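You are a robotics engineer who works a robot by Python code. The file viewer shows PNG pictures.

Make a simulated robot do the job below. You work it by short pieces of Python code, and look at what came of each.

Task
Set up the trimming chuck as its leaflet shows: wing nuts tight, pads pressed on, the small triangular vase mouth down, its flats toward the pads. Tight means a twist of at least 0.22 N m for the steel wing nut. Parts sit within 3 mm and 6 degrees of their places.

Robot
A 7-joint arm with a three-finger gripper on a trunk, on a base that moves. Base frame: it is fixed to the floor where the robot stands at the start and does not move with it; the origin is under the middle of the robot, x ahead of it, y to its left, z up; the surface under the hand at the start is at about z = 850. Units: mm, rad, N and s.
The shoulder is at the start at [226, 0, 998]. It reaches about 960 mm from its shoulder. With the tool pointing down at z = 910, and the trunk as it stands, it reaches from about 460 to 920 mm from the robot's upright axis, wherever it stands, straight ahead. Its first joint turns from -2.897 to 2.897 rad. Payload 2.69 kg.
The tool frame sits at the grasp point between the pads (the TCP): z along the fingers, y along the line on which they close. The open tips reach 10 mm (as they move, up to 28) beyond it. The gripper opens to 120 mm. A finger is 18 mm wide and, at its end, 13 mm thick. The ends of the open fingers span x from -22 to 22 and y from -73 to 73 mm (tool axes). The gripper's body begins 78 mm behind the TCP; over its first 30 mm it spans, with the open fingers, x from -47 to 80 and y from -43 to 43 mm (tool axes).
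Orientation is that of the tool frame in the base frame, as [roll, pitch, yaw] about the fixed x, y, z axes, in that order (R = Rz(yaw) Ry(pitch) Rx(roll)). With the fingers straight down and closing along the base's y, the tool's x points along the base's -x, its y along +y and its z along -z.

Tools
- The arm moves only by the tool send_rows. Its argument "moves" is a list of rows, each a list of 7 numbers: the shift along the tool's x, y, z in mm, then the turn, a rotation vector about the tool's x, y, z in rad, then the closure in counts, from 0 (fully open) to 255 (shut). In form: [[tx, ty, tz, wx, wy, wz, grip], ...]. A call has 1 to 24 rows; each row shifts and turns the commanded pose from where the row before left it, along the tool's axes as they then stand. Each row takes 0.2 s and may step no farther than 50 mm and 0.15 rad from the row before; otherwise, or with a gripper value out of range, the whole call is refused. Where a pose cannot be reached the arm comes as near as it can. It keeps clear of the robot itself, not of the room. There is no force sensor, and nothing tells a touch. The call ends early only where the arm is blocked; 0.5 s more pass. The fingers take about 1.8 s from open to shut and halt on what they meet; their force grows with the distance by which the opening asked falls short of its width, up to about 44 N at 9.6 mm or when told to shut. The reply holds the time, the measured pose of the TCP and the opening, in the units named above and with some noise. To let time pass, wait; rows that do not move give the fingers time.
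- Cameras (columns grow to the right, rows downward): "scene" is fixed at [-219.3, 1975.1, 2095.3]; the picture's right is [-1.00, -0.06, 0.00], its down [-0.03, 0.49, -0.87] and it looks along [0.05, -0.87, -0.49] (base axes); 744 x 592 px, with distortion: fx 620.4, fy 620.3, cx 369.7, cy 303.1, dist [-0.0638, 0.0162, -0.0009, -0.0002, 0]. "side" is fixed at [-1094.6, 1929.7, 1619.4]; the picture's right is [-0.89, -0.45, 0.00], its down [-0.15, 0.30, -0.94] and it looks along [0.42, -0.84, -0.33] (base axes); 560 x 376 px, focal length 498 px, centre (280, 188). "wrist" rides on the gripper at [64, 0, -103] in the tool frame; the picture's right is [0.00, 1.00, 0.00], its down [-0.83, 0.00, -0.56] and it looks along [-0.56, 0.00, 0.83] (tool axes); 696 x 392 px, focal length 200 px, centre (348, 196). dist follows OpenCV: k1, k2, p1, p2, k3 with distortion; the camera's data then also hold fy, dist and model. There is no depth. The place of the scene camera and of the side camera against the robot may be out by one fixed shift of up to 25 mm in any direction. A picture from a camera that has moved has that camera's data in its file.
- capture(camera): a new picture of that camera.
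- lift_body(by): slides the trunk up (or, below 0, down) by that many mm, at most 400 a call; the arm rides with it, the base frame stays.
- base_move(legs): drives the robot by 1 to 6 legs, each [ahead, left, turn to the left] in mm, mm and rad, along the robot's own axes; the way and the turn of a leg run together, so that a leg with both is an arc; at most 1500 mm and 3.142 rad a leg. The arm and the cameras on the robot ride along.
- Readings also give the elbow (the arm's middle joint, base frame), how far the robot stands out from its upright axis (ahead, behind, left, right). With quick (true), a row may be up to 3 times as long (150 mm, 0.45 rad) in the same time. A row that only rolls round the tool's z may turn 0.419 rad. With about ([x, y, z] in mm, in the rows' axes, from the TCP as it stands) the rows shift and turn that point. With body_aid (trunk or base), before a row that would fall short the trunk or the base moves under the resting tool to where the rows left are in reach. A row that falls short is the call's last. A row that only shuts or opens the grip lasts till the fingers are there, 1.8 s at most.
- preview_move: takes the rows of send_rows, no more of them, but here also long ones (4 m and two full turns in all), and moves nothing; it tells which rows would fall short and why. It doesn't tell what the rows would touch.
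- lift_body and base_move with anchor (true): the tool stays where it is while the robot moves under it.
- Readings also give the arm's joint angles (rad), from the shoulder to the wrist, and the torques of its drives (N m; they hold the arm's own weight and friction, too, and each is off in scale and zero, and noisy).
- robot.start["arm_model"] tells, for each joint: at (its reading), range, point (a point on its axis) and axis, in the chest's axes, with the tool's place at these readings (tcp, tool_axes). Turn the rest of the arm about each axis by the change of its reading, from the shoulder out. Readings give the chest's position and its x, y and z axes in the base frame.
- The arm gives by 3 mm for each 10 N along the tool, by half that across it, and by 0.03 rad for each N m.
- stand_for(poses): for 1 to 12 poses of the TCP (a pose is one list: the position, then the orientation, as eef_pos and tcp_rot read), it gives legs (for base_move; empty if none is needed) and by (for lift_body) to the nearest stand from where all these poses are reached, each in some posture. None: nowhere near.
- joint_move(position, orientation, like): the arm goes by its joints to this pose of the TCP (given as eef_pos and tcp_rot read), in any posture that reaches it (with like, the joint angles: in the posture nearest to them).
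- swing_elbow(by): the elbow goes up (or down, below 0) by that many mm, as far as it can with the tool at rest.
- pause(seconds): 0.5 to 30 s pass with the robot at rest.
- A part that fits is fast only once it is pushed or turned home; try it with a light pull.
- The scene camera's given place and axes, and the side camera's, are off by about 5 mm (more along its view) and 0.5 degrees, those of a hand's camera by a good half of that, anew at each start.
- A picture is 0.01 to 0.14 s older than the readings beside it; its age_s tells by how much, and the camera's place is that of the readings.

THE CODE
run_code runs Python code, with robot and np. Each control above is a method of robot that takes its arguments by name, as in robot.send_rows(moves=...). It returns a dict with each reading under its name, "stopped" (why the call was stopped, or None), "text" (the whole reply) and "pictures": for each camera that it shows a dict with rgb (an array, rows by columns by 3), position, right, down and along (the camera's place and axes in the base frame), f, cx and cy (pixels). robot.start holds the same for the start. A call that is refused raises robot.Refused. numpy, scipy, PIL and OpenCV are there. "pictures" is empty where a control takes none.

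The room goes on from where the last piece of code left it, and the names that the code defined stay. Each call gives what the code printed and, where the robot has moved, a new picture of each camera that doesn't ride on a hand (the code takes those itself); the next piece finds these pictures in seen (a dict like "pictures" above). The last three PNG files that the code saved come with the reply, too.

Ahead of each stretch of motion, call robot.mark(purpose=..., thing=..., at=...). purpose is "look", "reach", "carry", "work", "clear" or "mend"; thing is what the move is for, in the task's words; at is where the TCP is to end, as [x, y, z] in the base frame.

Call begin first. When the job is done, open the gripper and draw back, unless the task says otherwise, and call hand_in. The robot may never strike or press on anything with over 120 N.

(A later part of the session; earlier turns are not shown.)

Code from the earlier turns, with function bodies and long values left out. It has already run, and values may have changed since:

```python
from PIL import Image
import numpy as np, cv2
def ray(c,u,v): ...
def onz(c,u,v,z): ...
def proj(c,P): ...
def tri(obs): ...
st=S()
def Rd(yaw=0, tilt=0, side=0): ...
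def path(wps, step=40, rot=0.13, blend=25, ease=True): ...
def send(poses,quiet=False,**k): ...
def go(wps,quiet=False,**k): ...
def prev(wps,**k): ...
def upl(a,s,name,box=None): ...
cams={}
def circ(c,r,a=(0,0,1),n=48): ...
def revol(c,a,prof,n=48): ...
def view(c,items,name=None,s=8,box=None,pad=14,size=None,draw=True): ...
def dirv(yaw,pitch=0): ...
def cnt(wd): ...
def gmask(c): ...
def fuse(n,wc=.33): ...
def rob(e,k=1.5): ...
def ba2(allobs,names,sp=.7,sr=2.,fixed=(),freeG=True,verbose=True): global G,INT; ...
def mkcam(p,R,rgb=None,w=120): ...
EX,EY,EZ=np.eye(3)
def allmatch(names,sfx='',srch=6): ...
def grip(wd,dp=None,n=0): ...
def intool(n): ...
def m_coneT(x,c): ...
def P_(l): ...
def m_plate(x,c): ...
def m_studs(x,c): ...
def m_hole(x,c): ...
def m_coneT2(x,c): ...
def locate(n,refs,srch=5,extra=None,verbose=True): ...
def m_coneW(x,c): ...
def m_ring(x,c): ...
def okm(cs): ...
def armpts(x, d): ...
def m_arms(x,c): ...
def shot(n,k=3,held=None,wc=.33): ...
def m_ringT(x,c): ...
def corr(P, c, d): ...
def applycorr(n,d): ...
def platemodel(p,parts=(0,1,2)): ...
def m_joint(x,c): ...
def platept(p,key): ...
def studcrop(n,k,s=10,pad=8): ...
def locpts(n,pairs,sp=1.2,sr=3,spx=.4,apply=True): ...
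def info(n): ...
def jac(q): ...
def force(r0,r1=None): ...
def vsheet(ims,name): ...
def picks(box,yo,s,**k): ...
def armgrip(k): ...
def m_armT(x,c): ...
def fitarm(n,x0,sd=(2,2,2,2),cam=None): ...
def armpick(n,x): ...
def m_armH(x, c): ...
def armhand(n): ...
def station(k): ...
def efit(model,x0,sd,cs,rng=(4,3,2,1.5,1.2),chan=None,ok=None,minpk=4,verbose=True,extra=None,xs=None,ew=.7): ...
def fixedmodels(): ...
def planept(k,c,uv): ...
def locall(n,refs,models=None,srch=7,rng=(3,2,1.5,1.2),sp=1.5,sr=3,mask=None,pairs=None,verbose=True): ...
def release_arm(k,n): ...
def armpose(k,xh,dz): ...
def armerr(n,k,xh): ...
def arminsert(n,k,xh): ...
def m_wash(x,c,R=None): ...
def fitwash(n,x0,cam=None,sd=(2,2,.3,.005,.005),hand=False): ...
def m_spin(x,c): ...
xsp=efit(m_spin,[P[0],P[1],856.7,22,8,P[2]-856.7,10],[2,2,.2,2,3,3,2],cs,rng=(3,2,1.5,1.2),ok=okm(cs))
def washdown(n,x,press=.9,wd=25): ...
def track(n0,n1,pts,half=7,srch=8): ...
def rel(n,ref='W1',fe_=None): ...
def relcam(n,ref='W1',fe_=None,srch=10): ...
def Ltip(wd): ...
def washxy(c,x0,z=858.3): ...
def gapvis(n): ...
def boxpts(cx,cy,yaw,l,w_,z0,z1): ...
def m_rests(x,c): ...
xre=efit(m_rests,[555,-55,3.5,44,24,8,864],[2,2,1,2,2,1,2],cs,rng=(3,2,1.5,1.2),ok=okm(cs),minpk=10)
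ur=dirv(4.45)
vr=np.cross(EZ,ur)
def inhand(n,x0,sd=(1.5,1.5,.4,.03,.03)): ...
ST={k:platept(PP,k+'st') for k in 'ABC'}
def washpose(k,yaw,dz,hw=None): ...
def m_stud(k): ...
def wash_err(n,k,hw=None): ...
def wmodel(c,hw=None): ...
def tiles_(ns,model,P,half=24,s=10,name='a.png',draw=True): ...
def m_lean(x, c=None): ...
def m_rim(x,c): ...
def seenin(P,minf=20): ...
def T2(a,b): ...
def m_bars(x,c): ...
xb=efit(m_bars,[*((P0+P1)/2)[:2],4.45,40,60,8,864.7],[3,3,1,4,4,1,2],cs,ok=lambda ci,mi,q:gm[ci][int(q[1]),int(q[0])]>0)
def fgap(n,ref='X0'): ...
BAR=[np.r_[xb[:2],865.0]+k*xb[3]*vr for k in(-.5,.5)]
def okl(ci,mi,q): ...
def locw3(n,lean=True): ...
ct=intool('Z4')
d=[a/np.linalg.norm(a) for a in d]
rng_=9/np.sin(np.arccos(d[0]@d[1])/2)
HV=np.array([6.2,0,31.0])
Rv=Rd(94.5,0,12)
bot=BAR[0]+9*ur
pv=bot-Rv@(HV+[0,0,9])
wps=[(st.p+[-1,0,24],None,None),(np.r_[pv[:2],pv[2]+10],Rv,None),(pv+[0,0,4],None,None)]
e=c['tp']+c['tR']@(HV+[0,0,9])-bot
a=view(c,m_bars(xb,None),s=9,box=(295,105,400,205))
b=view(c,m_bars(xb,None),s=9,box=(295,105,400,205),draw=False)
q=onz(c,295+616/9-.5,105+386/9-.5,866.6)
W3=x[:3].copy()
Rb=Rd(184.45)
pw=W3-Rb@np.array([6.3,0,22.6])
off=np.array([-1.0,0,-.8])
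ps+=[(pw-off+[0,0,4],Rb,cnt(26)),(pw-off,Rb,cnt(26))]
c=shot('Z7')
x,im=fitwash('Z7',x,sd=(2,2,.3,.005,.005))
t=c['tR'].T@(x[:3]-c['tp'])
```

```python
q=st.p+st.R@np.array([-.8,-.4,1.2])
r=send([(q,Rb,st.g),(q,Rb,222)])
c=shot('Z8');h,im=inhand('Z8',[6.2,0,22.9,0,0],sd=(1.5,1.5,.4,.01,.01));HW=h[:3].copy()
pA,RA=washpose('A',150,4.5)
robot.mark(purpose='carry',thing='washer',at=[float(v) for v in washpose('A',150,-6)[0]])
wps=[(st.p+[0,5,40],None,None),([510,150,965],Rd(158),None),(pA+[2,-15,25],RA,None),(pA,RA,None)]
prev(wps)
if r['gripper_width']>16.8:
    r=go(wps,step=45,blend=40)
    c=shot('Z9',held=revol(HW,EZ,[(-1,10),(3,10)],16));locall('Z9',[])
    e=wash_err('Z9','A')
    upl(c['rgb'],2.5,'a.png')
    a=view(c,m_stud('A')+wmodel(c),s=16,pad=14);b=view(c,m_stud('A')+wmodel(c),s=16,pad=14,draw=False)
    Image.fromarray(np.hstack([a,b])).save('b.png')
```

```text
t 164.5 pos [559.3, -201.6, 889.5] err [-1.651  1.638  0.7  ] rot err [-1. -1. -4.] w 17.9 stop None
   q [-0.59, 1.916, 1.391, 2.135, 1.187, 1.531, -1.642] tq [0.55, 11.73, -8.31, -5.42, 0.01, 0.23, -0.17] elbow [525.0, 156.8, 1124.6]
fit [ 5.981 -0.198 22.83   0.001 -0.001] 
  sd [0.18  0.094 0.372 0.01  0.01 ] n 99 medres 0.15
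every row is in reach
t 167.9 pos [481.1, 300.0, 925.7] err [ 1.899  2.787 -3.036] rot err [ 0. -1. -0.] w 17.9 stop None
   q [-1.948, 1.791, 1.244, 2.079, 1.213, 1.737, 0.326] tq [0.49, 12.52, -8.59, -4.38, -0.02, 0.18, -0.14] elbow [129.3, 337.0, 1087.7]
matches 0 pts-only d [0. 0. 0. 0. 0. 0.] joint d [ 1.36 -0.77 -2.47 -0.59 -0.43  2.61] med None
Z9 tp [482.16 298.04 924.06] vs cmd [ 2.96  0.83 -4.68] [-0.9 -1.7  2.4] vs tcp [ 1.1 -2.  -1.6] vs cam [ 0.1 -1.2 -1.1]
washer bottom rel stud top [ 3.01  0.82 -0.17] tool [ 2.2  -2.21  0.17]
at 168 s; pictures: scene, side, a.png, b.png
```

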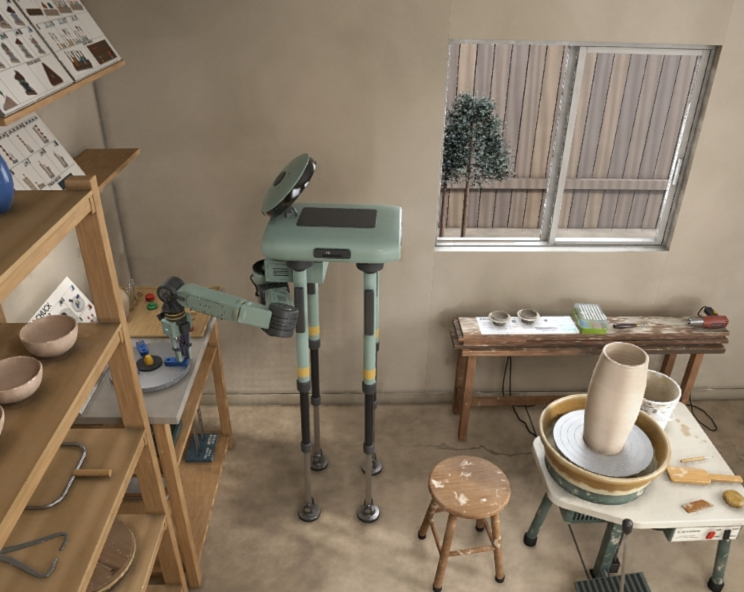

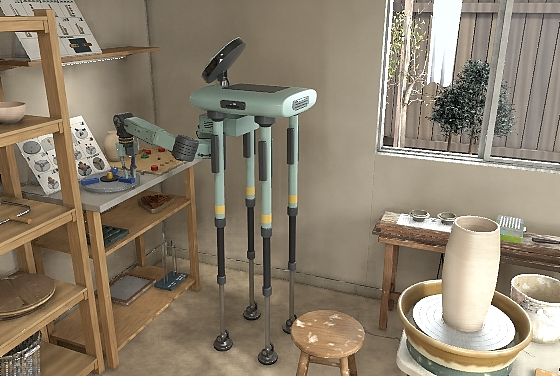

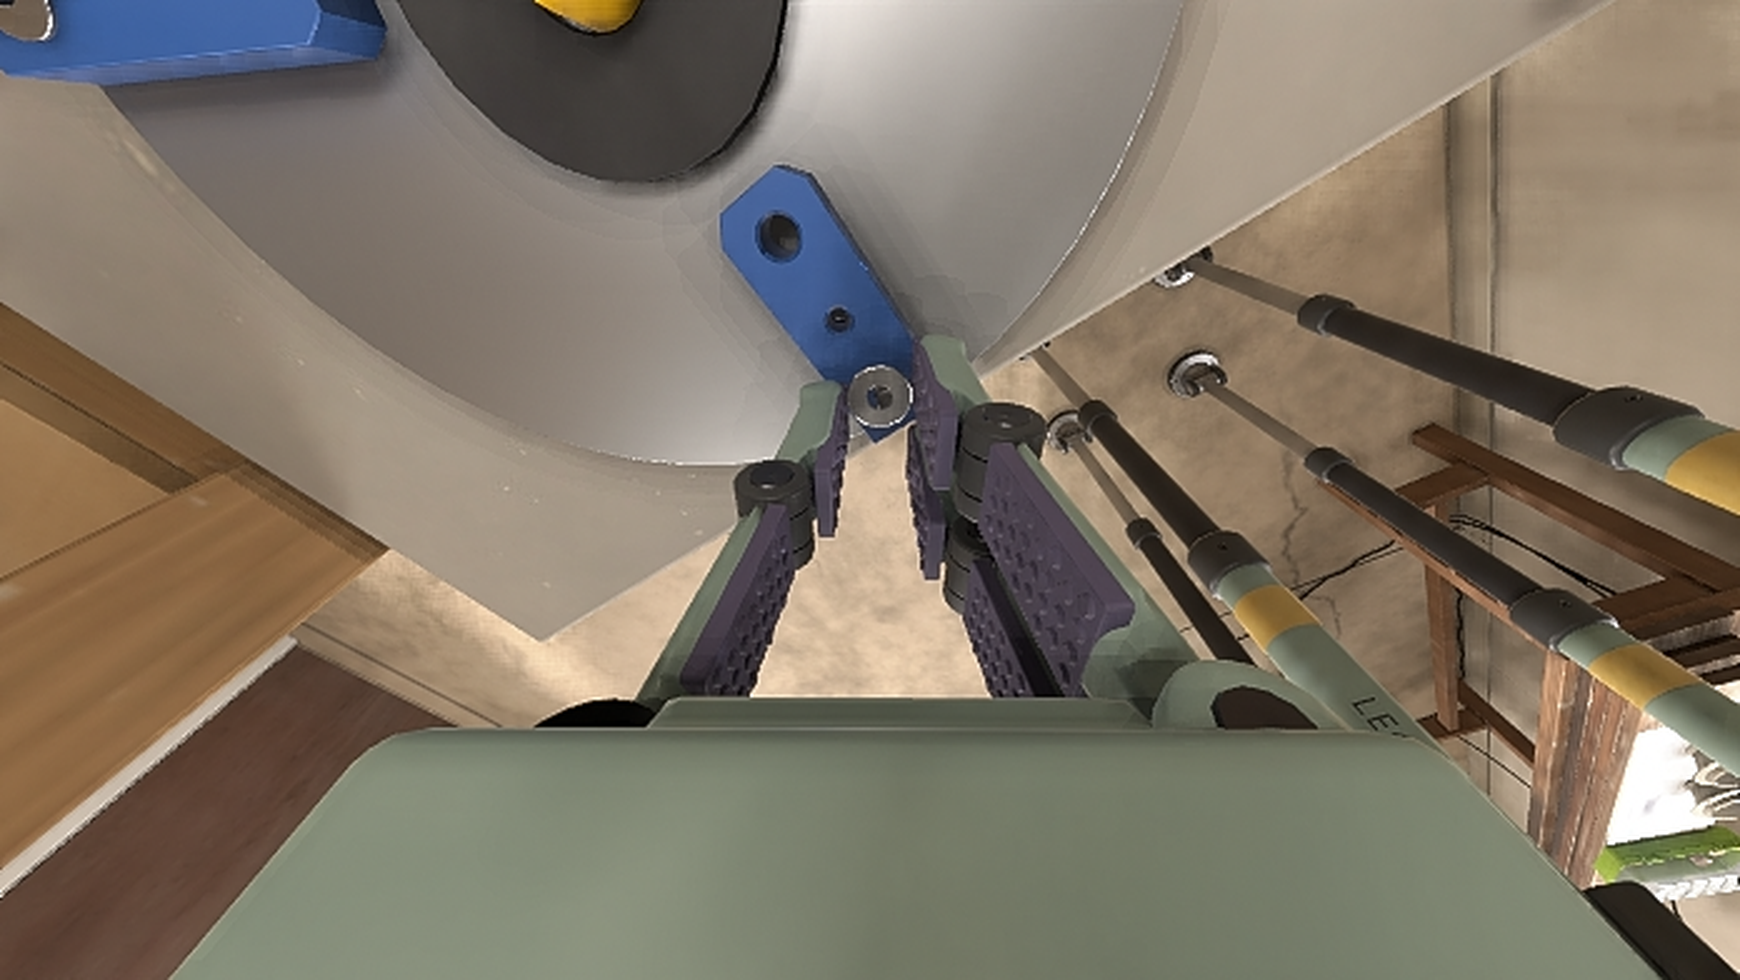

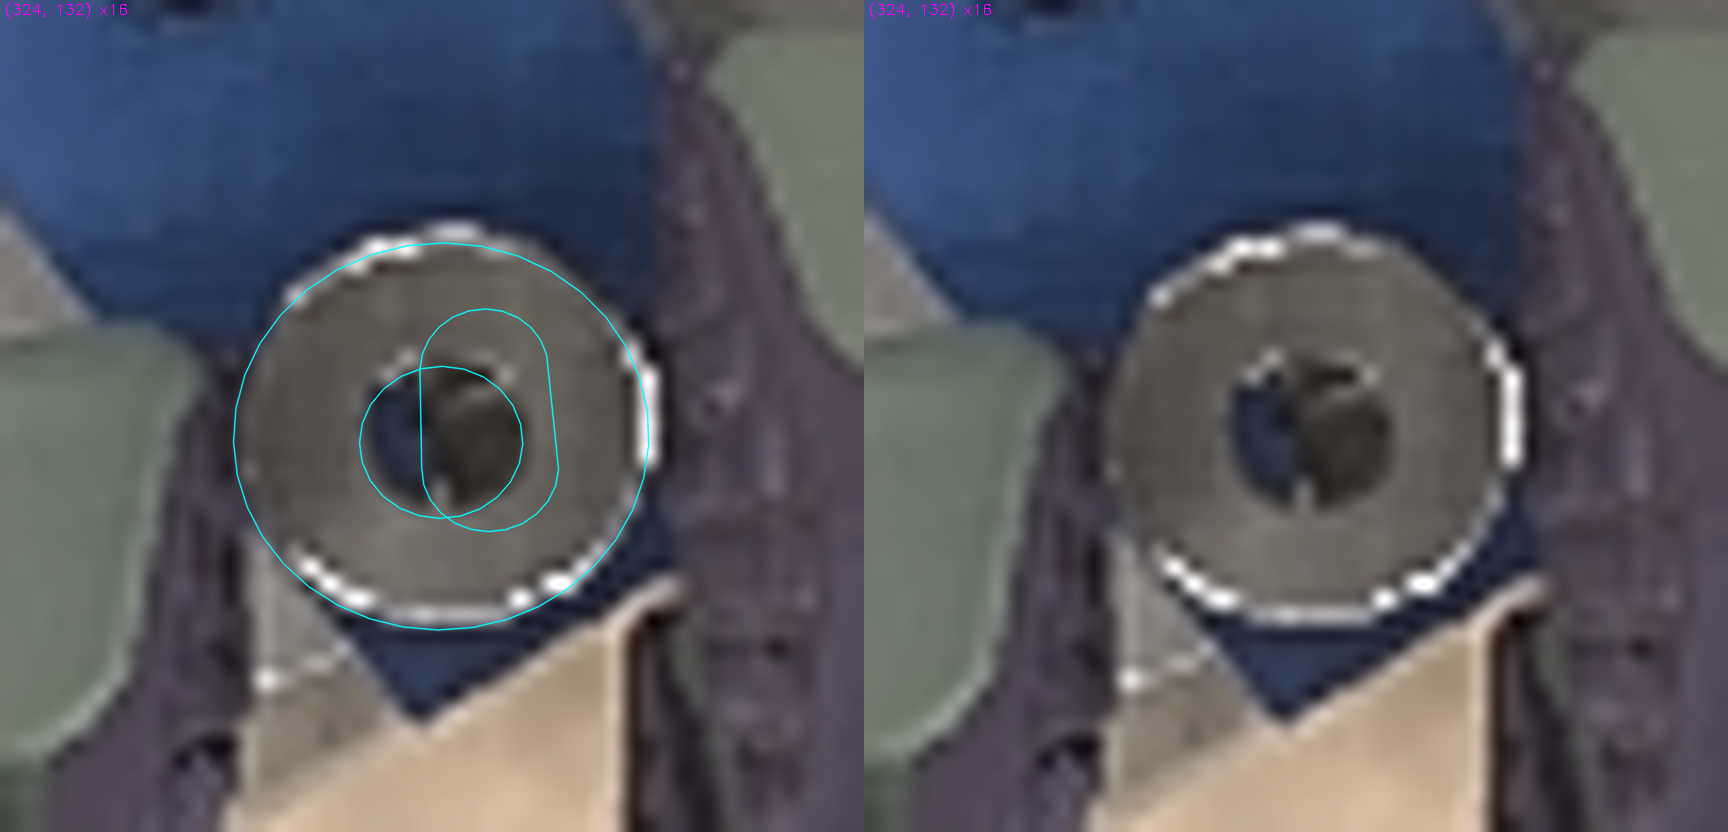

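```python
print(st.last['text'])
HW=HW+[.3,.3,0]
d=st.R@np.array([-1.8,2.0,0])
r=send([(st.p+d*.5+[0,0,1.0],st.R,222),(st.p+d+[0,0,1.0],st.R,222)])
c=shot('Z10',held=revol(HW,EZ,[(-1,10),(3,10)],16));locall('Z10',[])
e=wash_err('Z10','A')
a=view(c,m_stud('A')+wmodel(c),s=16,pad=14);b=view(c,m_stud('A')+wmodel(c),s=16,pad=14,draw=False)
Image.fromarray(np.hstack([a,b])).save('b.png')
```

```text
clock: 167.9
eef_pos: [481.1, 300.0, 925.7]
tcp_rot: [-3.141, -0.001, -0.524]
gripper_width: 17.9
joint angles: [-1.948, 1.791, 1.244, 2.079, 1.213, 1.737, 0.326]
joint torques: [0.49, 12.52, -8.59, -4.38, -0.02, 0.18, -0.14]
elbow: [129.3, 337.0, 1087.7]
joints allow a turn about the tool's z of: [2.618, -0.873]
trunk travel left (down, up): [-575.0, 38.0]
robot x, y, heading: [-1.7, 0.5, 0.001]
stands out: [563.0, 306.0, 403.0, 306.0]
chest position: [126.6, 0.7, 999.3]
chest axes: [[1.0, 0.0, -0.0001], [0.0, 1.0, 0.0], [0.0001, 0.0, 1.0]]
t 168.6 pos [478.6, 297.4, 927.4] err [ 1.958  1.019 -2.336] rot err [ 2. -2. -0.] w 17.9 stop None
   q [-1.955, 1.792, 1.236, 2.086, 1.208, 1.74, 0.325] tq [0.61, 12.71, -8.67, -4.66, -0.11, 0.25, -0.15] elbow [125.3, 336.1, 1089.6]
matches 0 pts-only d [0. 0. 0. 0. 0. 0.] joint d [ 1.58 -0.3  -1.71  0.61 -0.97  2.01] med None
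Z10 tp [479.71 296.81 926.55] vs cmd [ 3.06  0.43 -3.19] [ 0.8 -2.7  2.7] vs tcp [ 1.1 -0.6 -0.9] vs cam [ 0.6 -0.7 -1.1]
washer bottom rel stud top [ 0.69 -0.78  2.32] tool [ 0.99  0.33 -2.32]
at 169 s; pictures: scene, side, b.png
```

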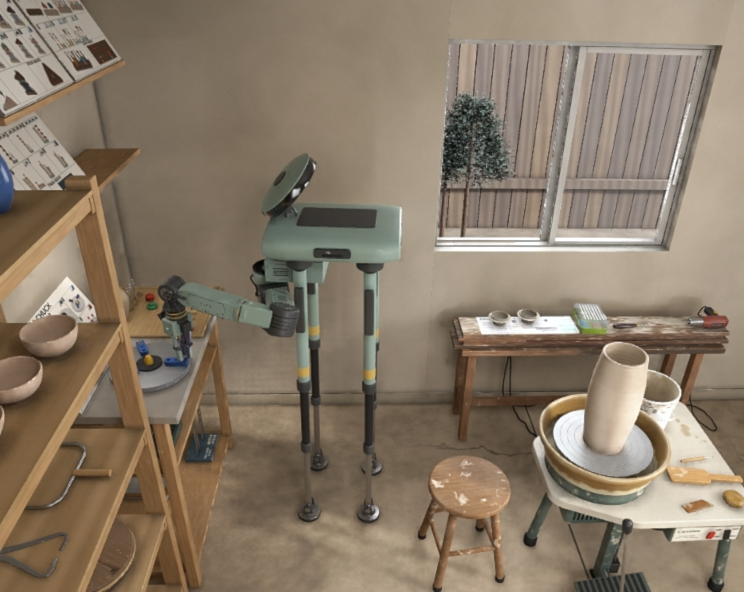

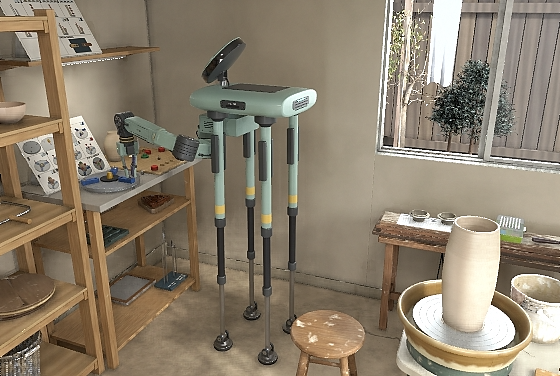

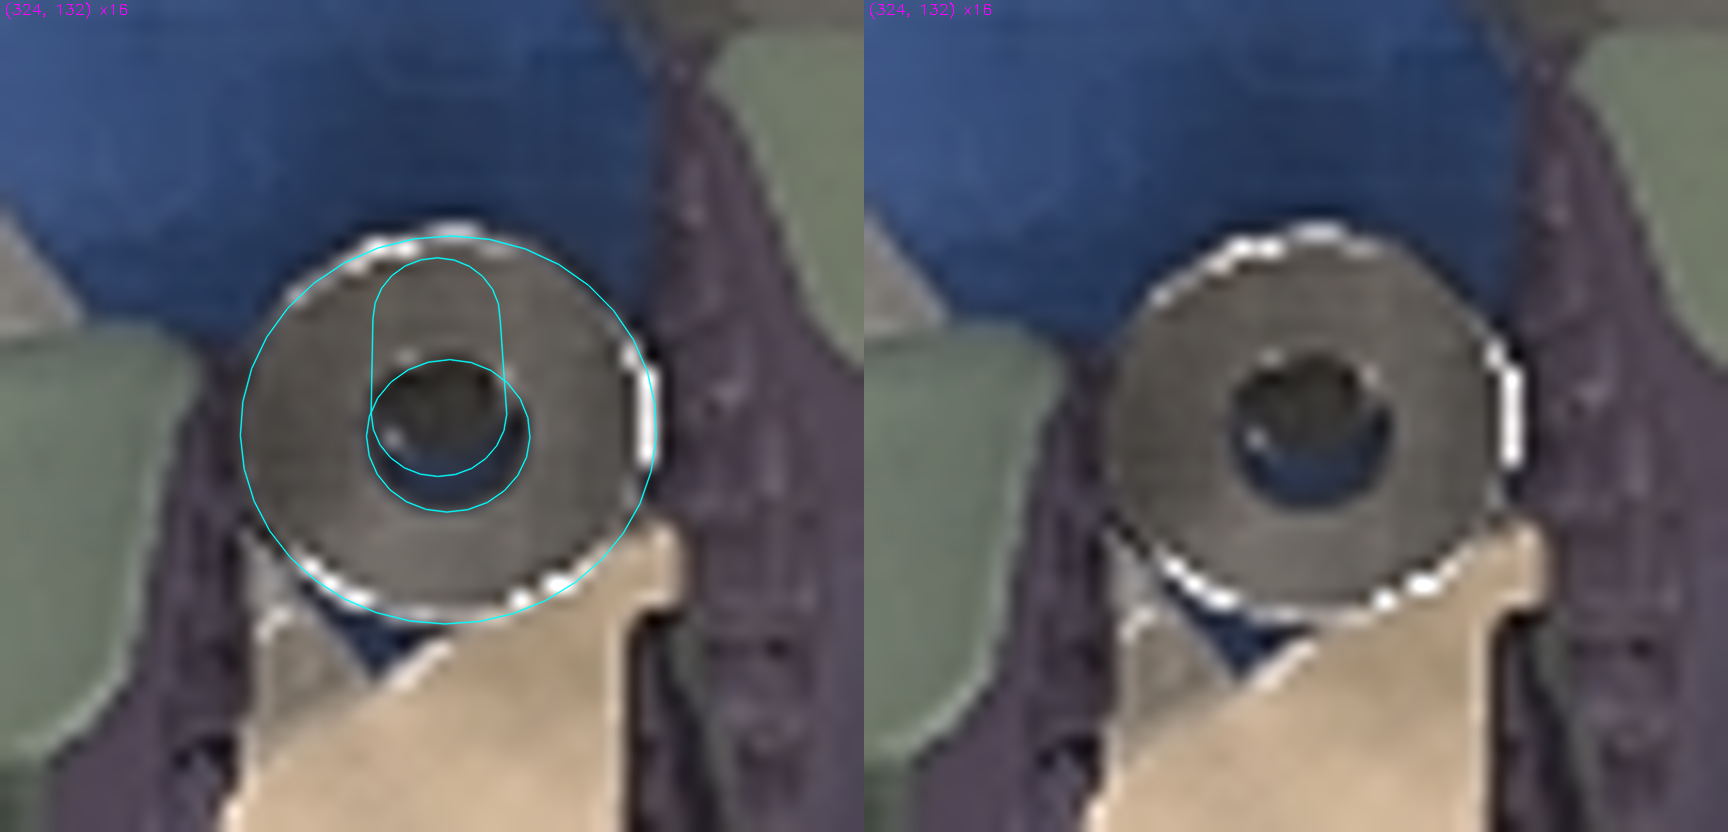

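```python
r_free=st.last
q=st.p+st.R@np.array([-.45,-.2,0])
r=send([(q+[0,0,-1.5],st.R,222),(q+[0,0,-4],st.R,222),(q+[0,0,-7.3],st.R,222)])
force(r_free)
c=shot('Z11',held=revol(HW,EZ,[(-1,10),(3,10)],16));locall('Z11',[])
e=wash_err('Z11','A')
a=view(c,m_stud('A')+wmodel(c),s=16,pad=14);b=view(c,m_stud('A')+wmodel(c),s=16,pad=14,draw=False)
Image.fromarray(np.hstack([a,b])).save('b.png')
```

```text
t 169.6 pos [477.4, 298.4, 920.1] err [ 1.048  1.621 -2.336] rot err [ 2. -2. -0.] w 17.9 stop None
   q [-1.96, 1.784, 1.248, 2.098, 1.22, 1.731, 0.323] tq [0.32, 11.88, -8.2, -4.18, -0.37, 0.21, -0.13] elbow [123.2, 336.3, 1085.8]
  force on hand [0.2 1.  1.6] dtq [-0.29 -0.83  0.47  0.48 -0.26 -0.04  0.02]
matches 0 pts-only d [0. 0. 0. 0. 0. 0.] joint d [ 1.04 -1.35 -1.07 -0.09 -0.06  2.42] med None
Z11 tp [478.3  296.8  919.85] vs cmd [ 1.95  0.02 -2.58] [ 0.7 -1.6  2.8] vs tcp [ 0.9 -1.6 -0.2] vs cam [ 0.3 -2.5 -0.4]
washer bottom rel stud top [-0.75 -0.79 -4.37] tool [-0.26  1.06  4.37]
at 170 s; pictures: scene, side, b.png
```

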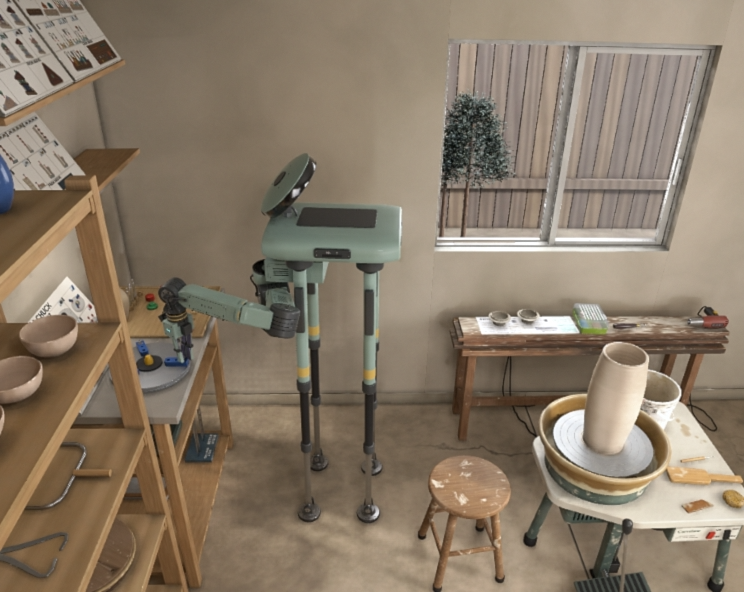

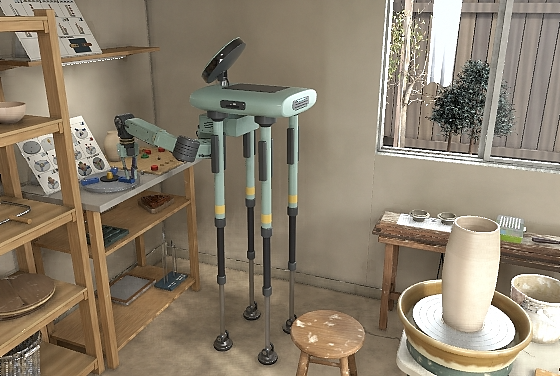

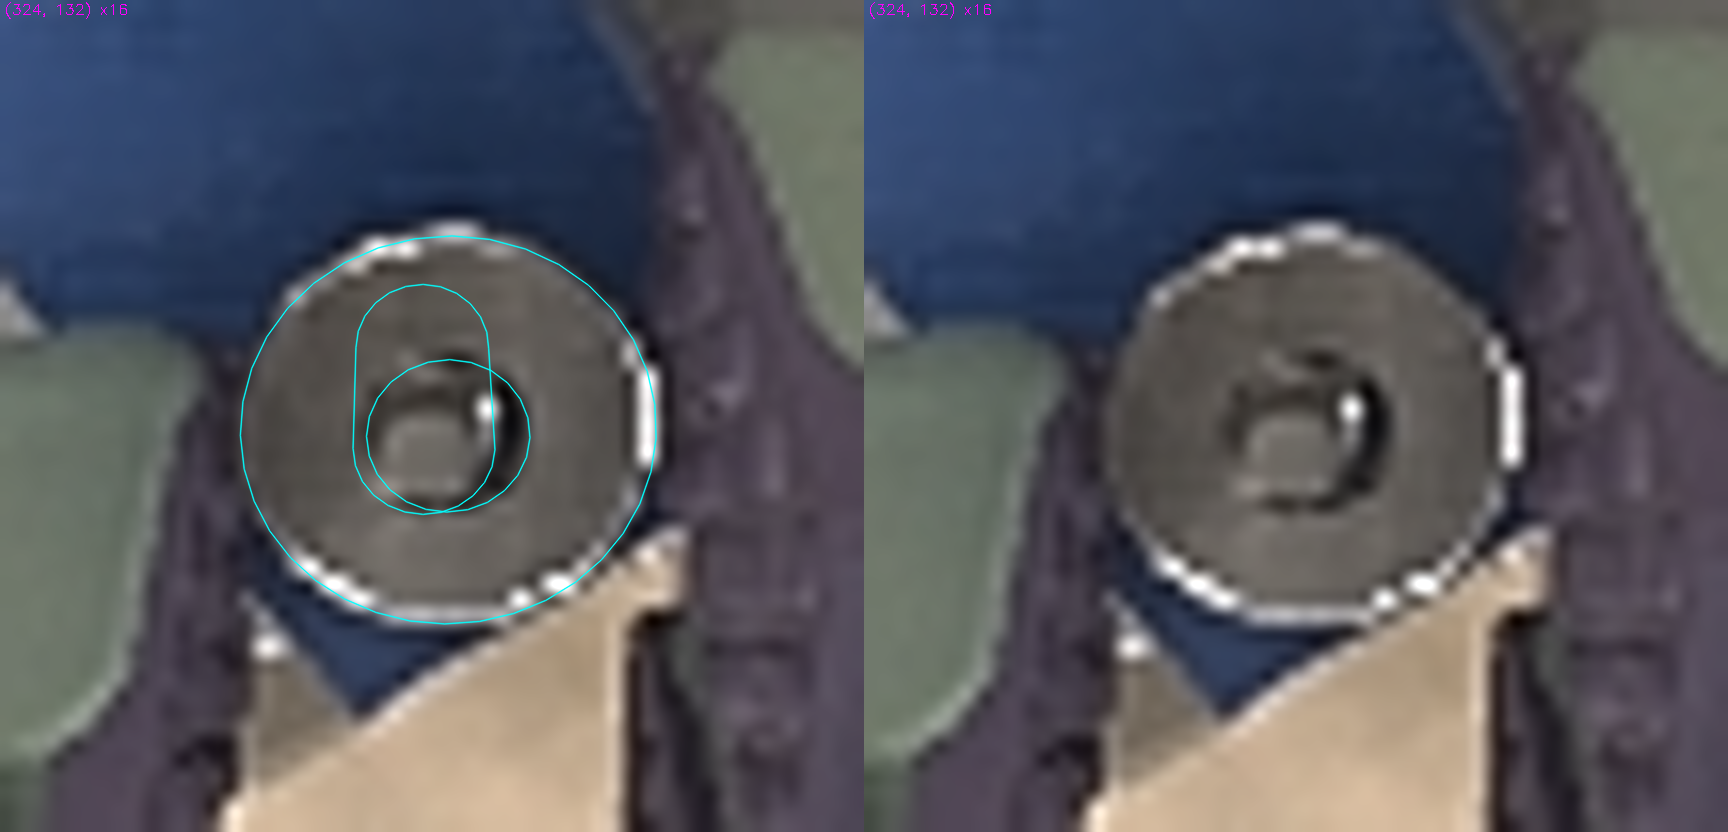

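```python
robot.mark(purpose='clear',thing='washer',at=[float(v) for v in st.p+[0,0,20]])
q=st.p+[0,0,-1];g1=cnt(28)
r=send([(q,st.R,222),(q,st.R,g1),(q+[0,0,6],st.R,g1),(q+[0,0,22],st.R,g1)])
c=shot('Z12');locall('Z12',[])
x,im=fitwash('Z12',[*ST['A'][:2],889.3,0,0],sd=(1,1,1,.1,.1));print(x[:3]-ST['A'])
Image.fromarray(im).save('b.png')
NB=np.array([639,-92,865.]);NA=np.array([562,129.5,857.])
LB=seenin(NB);LA=seenin(NA);print([(d,n) for d,n,u in LB][:60]);print([(d,n) for d,n,u in LA][:40])
```

```text
t 171.0 pos [478.4, 296.7, 943.9] err [ 2.048 -0.079  0.464] rot err [ 2. -1. -4.] w 28.3 stop None
   q [-1.953, 1.812, 1.206, 2.068, 1.18, 1.761, 0.33] tq [0.5, 11.82, -8.1, -4.99, -0.13, 0.31, -0.16] elbow [129.1, 333.5, 1096.3]
matches 0 pts-only d [0. 0. 0. 0. 0. 0.] joint d [ 1.47 -1.76 -1.66  0.27 -2.24  2.04] med None
Z12 tp [479.29 295.47 941.68] vs cmd [ 2.94 -1.31 -1.76] [ 0.8 -4.4 -1.2] vs tcp [ 0.9 -1.2 -2.2] vs cam [ 0.6 -2.7 -1. ]
fit [484.349 294.097 889.548  -0.014   0.022] 
  sd [0.27  0.18  0.855 0.056 0.062] n 92 medres 0.15
[ -0.131  -0.297 -10.258]
[(96, 'M2'), (113, 'W9b'), (115, 'W1'), (115, 'W7'), (115, 'W8'), (115, 'W9'), (115, 'W11'), (115, 'W12'), (115, 'W15'), (115, 'W16'), (115, 'W17'), (115, 'W20'), (116, 'W4'), (116, 'W5'), (116, 'W14'), (116, 'W19'), (117, 'W2'), (119, 'W18'), (119, 'W21'), (119, 'X0'), (120, 'W13'), (121, 'W10'), (122, 'W6'), (124, 'W0'), (130, 'M1'), (134, 'B1'), (137, 'W3'), (153, 'Y6'), (158, 'B0'), (189, 'Y4'), (189, 'Y5'), (190, 'Y1'), (190, 'Y2'), (193, 'B8'), (194, 'B8r'), (196, 'Y3'), (199, 'Y0'), (200, 'A3'), (211, 'M0'), (215, 'B7'), (215, 'B7r'), (324, 'C9'), (325, 'C8'), (328, 'C7'), (329, 'C6'), (333, 'w0'), (348, 'C5')]
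[(142, 'B10'), (143, 'B9b'), (144, 'X1'), (148, 'X2'), (153, 'B9a'), (168, 'B9'), (179, 'B1'), (179, 'B13b'), (179, 'B14'), (180, 'M4'), (189, 'B13a'), (204, 'B0'), (206, 'B13'), (216, 'C8'), (216, 'C9'), (220, 'C7'), (221, 'C6'), (239, 'C5'), (244, 'A2'), (256, 'M0'), (297, 'w0')]
at 171 s; pictures: scene, side, b.png
```

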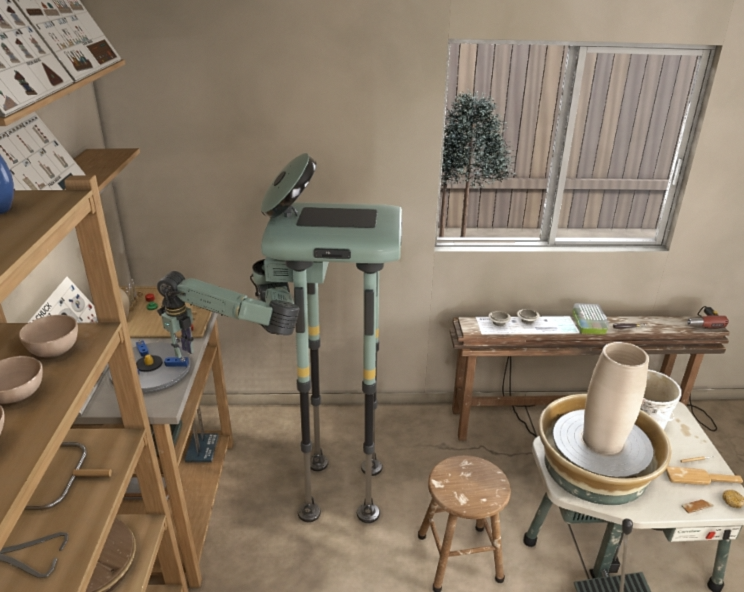

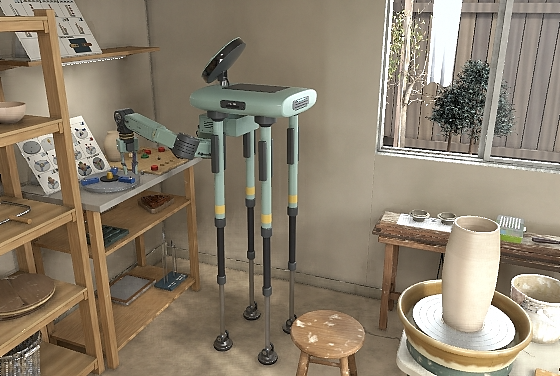

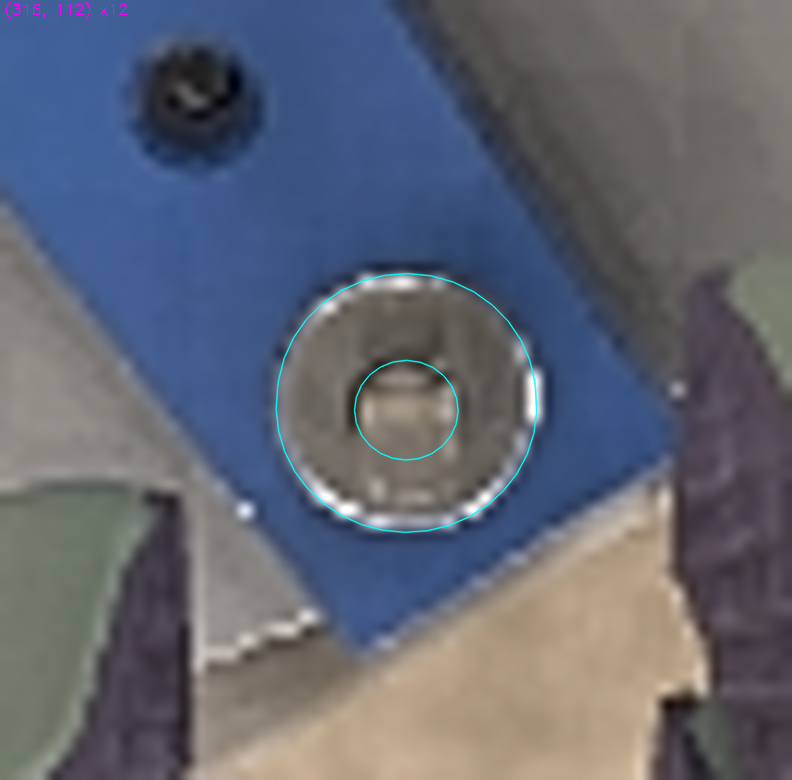

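```python
tiles_(['M2','X0','M1','B1','Y6','B0','Y7','Z1'],[('pts',NB[None])],NB,half=40,s=6,draw=False)
tiles_(['B10','X1','B9a','B9','B1','B14','M4','B0'],[('pts',NA[None])],NA,half=40,s=6,draw=False,name='b.png')
```

```text
at 171 s; pictures: a.png, b.png
```

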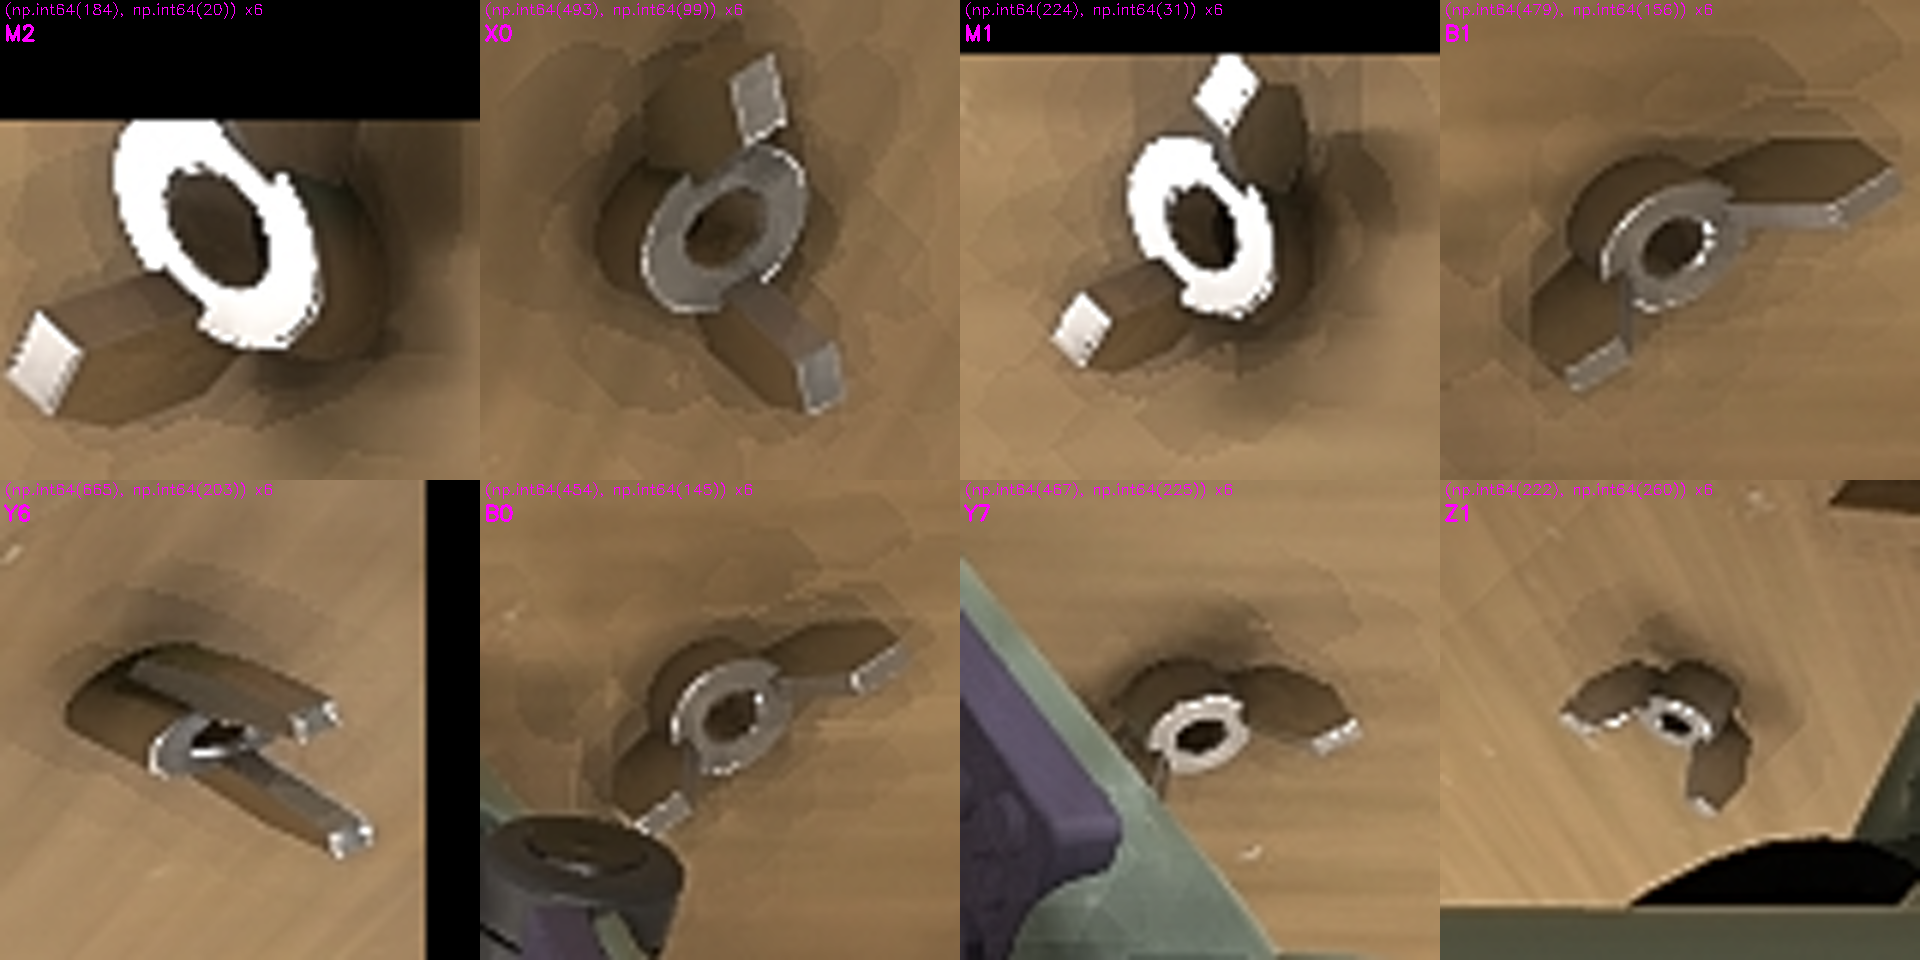

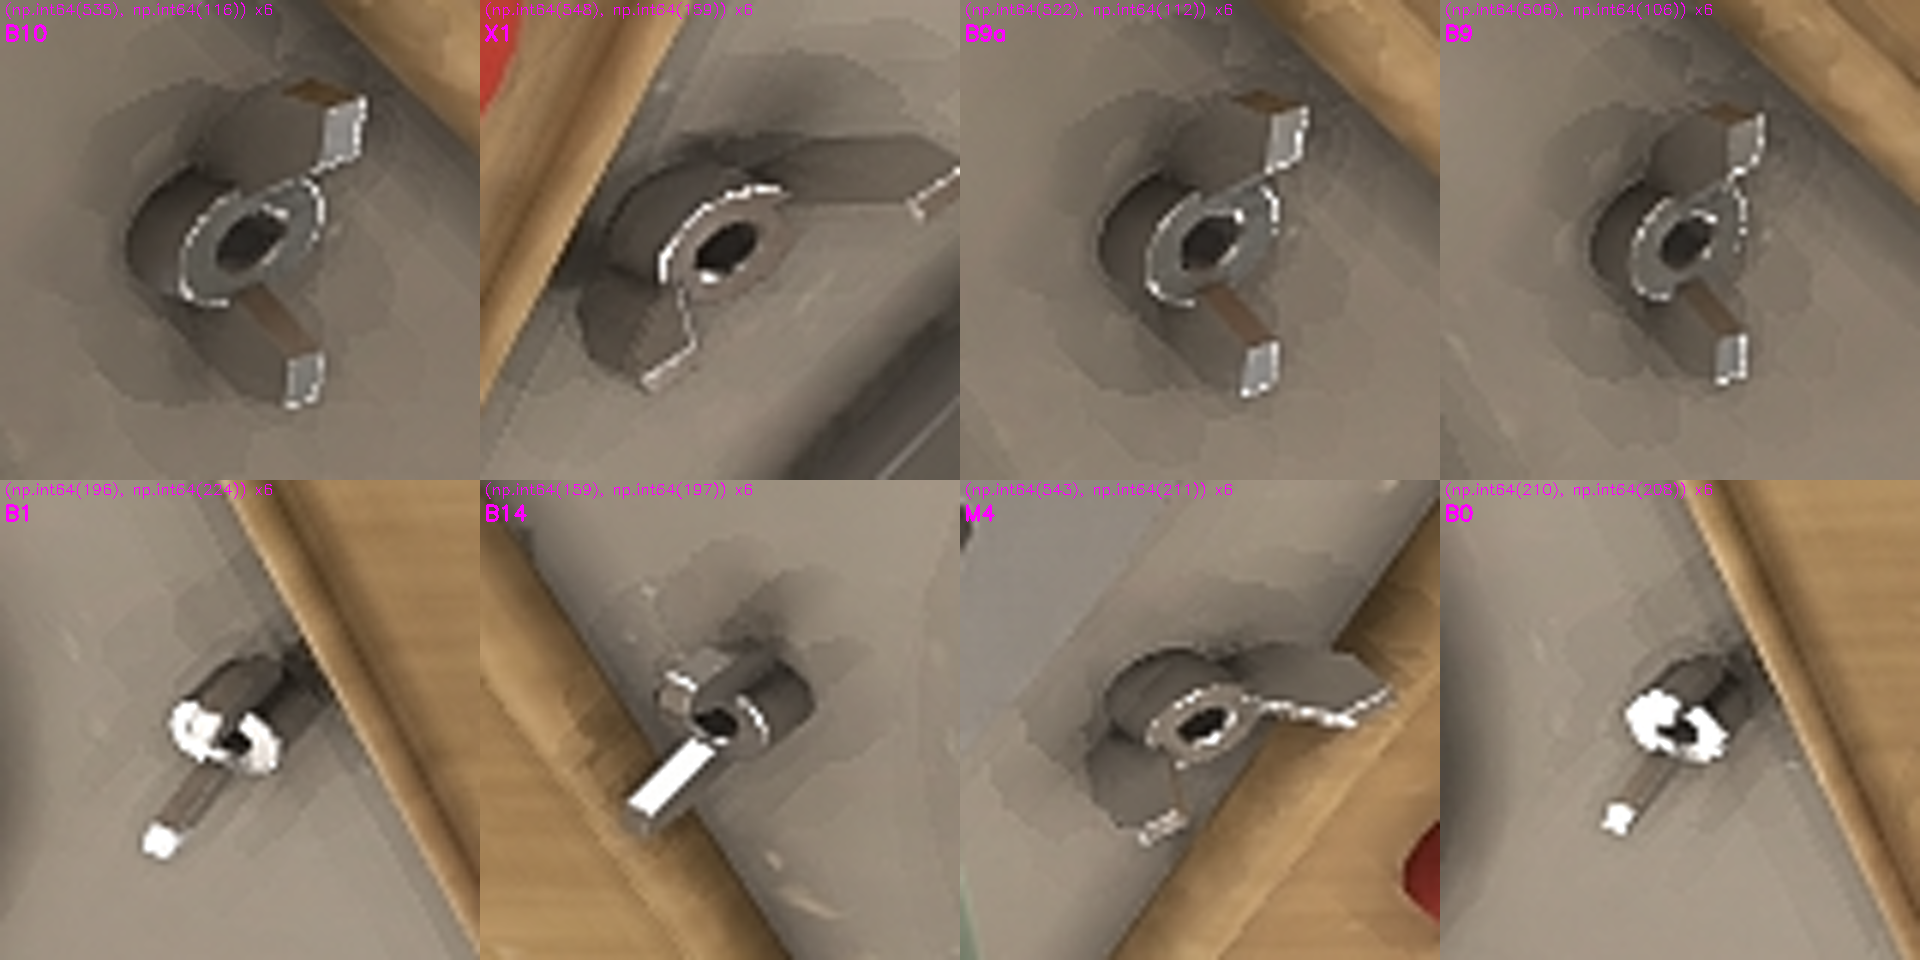

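```python
def tp_(n,P,x,y,half=40,s=6):
    u=proj(cams[n],P).round().astype(int);return (cams[n],u[0]-half+(x%(2*half*s)+.5)/s-.5,u[1]-half+(y%(2*half*s)+.5)/s-.5)
hub=tri([tp_('X0',NB,724,230),tp_('M1',NB,1201,226),tp_('B1',NB,1673,246),tp_('M2',NB,218,228)]);print(hub)
wa=tri([tp_('X0',NB,758,98),tp_('M1',NB,1081,328),tp_('M2',NB,44,362),tp_('B1',NB,1868,195)]);print(wa)
wb=tri([tp_('X0',NB,822,376),tp_('M1',NB,1226,92),tp_('B1',NB,1598,362)]);print(wb)
d=wb[0]-wa[0];print(np.degrees(np.arctan2(d[1],d[0])),np.linalg.norm(d)/2)
def nutpts(x,d,ax=None,Rm=None):
    # x: base centre xyz, wing azimuth; d: R0,R1,Hh,rh,t,Ht,re,rd,rc,zc,rb,zb,za
    R0,R1,Hh,rh,t,Ht,re,rd,rc,zc,rb,zb,za=d
    u=dirv(x[3]);v=np.cross(EZ,u);C=np.zeros(3)
    L=[('hull',revol(C,EZ,[(0,R0),(Hh,R1)],36)),('loop',circ(C+Hh*EZ,R1,n=36)),('loop',circ(C+Hh*EZ,rh,n=24))]
    for sg in(1,-1):
        pr=[(R1-1.5,Hh),(re,Ht),(rd,Ht),(rc,zc),(rb,zb),(R0-1,za)]
        P=np.array([sg*r_*u+z_*EZ+k*t/2*v for k in(-1,1) for r_,z_ in pr])
        L+=[('hull',P),('loop',P[[1,2,8,7]])]
    Rm=np.eye(3) if Rm is None else Rm
    return [(k,P@Rm.T+np.array(x[:3])) for k,P in L]
ND=np.array([8,7,9,3,3.5,19,12.5,17.5,19,15,15,7,2.])
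xB=np.array([*hub[0][:2],856.7,np.degrees(np.arctan2(d[1],d[0]))])
ND[2]=hub[0][2]-856.7;ND[5]=(wa[0][2]+wb[0][2])/2-856.7
tiles_(['M2','X0','M1','B1','Y6','B0','Y7','Z1'],nutpts(xB,ND),NB,half=40,s=6)
```

```text
(array([639.649, -91.771, 865.563]), [array([-0.5,  2.1]), array([-0.4,  1.3]), array([ 1.8, -1.2]), array([2.2, 0.4])])
(array([640.234, -94.18 , 882.268]), [array([14.7, 24. ]), array([  8.6, -20.4]), array([  8.4, -30.5]), array([-11. ,  17.4])])
(array([637.438, -88.455, 875.397]), [array([ -6.2, -12.3]), array([-17.4,  25.8]), array([ 16.2, -11.4])])
116.02834029915373 4.685168093704445
at 171 s; pictures: a.png
```

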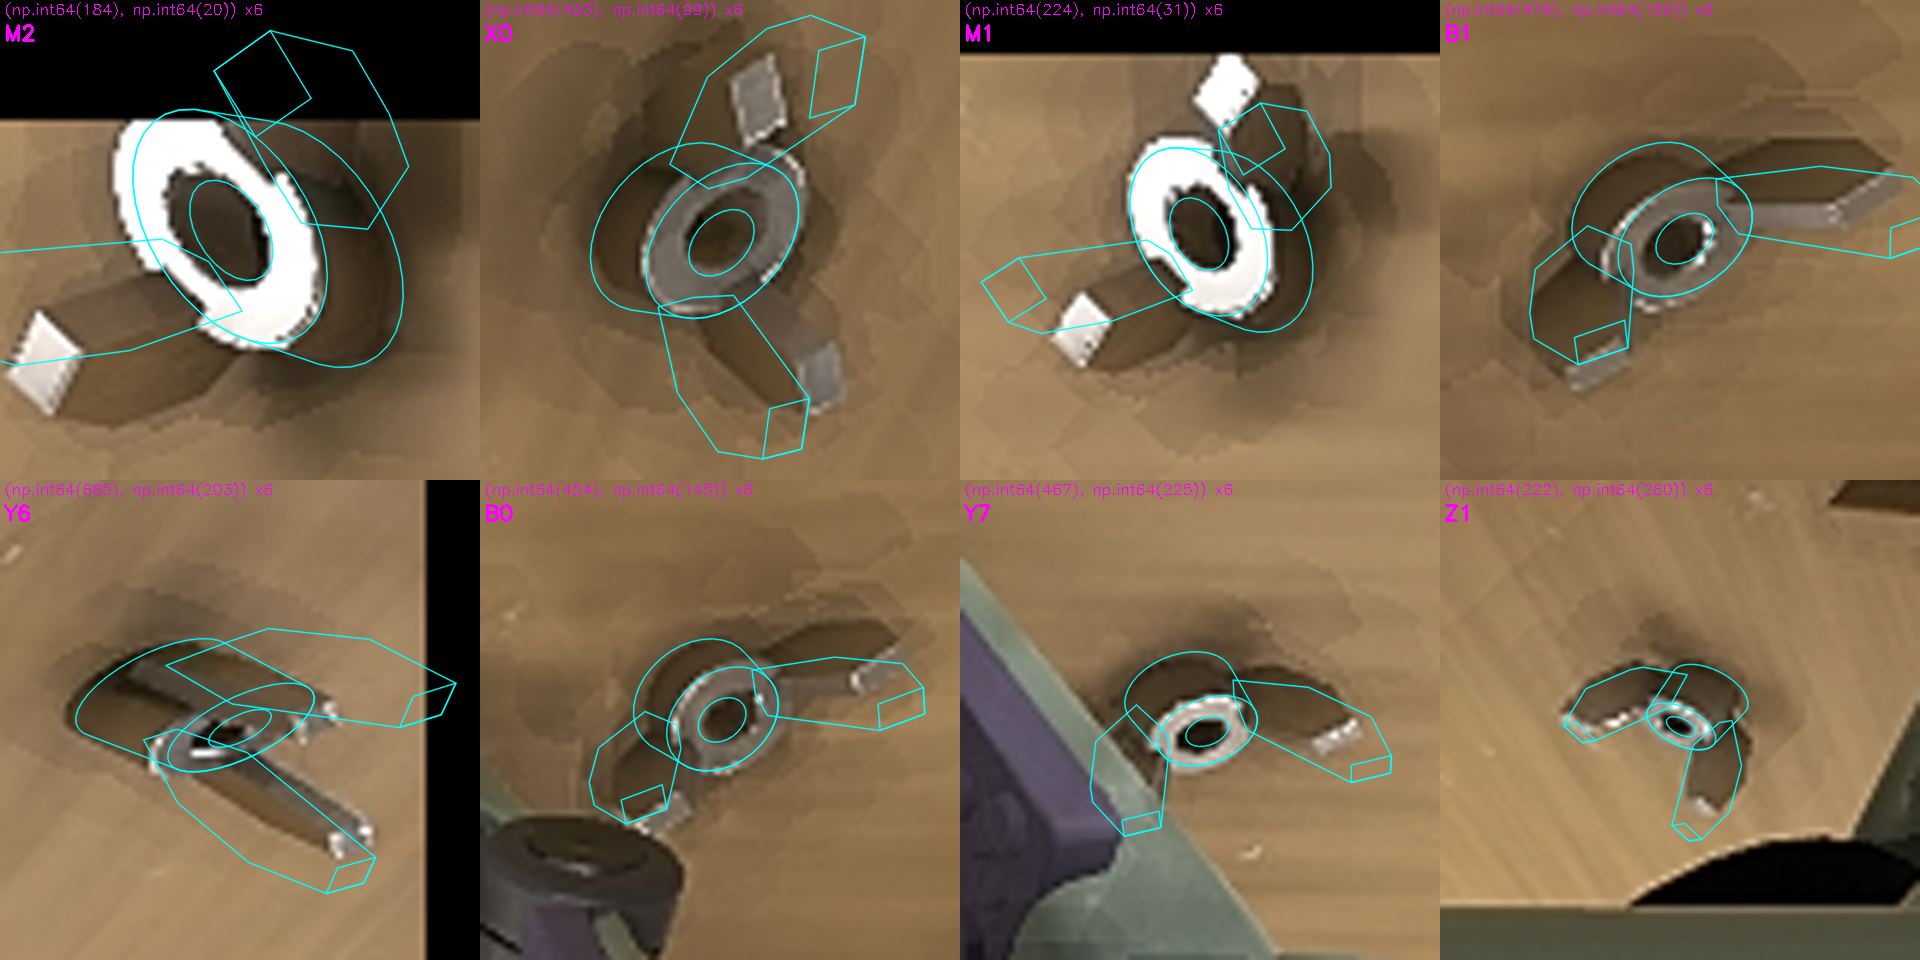

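```python
NSB=['M2','X0','M1','B1','B0','Y7','Z1','Y6']
hubpx={'X0':(724,230),'M1':(1201,226),'B1':(1673,246),'M2':(218,228),'B0':(733,718),'Y7':(1199,735),'Z1':(1675,722),'Y6':(220,737)}
H0=np.array([639.6,-91.8,865.6]);ncs={}
for n in NSB:
    cc,u,v=tp_(n,NB,*hubpx[n]);d=ray(cc,u,v);d/=np.linalg.norm(d);p=cc['position'];sh=H0-(p+d*((H0-p)@d))
    ncs[n]={**cc,'position':p+sh}
def tq(n,x,y): return (ncs[n],)+tp_(n,NB,x,y)[1:]
wa=tri([tq('X0',758,98),tq('M1',1081,328),tq('M2',44,362),tq('B1',1598,362)]);print(wa)
wa2=tri([tq('X0',758,98),tq('M1',1081,328),tq('M2',44,362),tq('B1',1868,195)]);print(wa2)
wa3=tri([tq('X0',758,98),tq('M1',1226,92),tq('B1',1868,195)]);print(wa3)
wb=tri([tq('X0',822,376),tq('M1',1226,92),tq('B1',1868,195)]);print(wb)
wb2=tri([tq('X0',822,376),tq('M1',1081,328),tq('M2',44,362),tq('B1',1598,362)]);print(wb2)
```

```text
(array([633.064, -87.968, 873.675]), [array([ 9.4, 33.6]), array([10.1, -5.8]), array([13.9, -7.3]), array([ 9.4, -5.3])])
(array([640.185, -94.183, 882.309]), [array([15.4, 21.6]), array([  8.9, -21.9]), array([  5.6, -31.1]), array([-13.2,  18.7])])
(array([ 649.411, -101.955,  875.69 ]), [array([-0.1, -0.1]), array([-0. , -0.6]), array([-0.4,  0.5])])
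(array([647.684, -94.181, 885.423]), [array([ -4.6, -26.7]), array([-22.8,  -1.6]), array([-3.8,  9.1])])
(array([629.813, -81.935, 875.74 ]), [array([-0.2, -0. ]), array([ 0. , -0.3]), array([0. , 0.2]), array([-0. ,  0.3])])
at 171 s; pictures: none, as the robot has not moved
```

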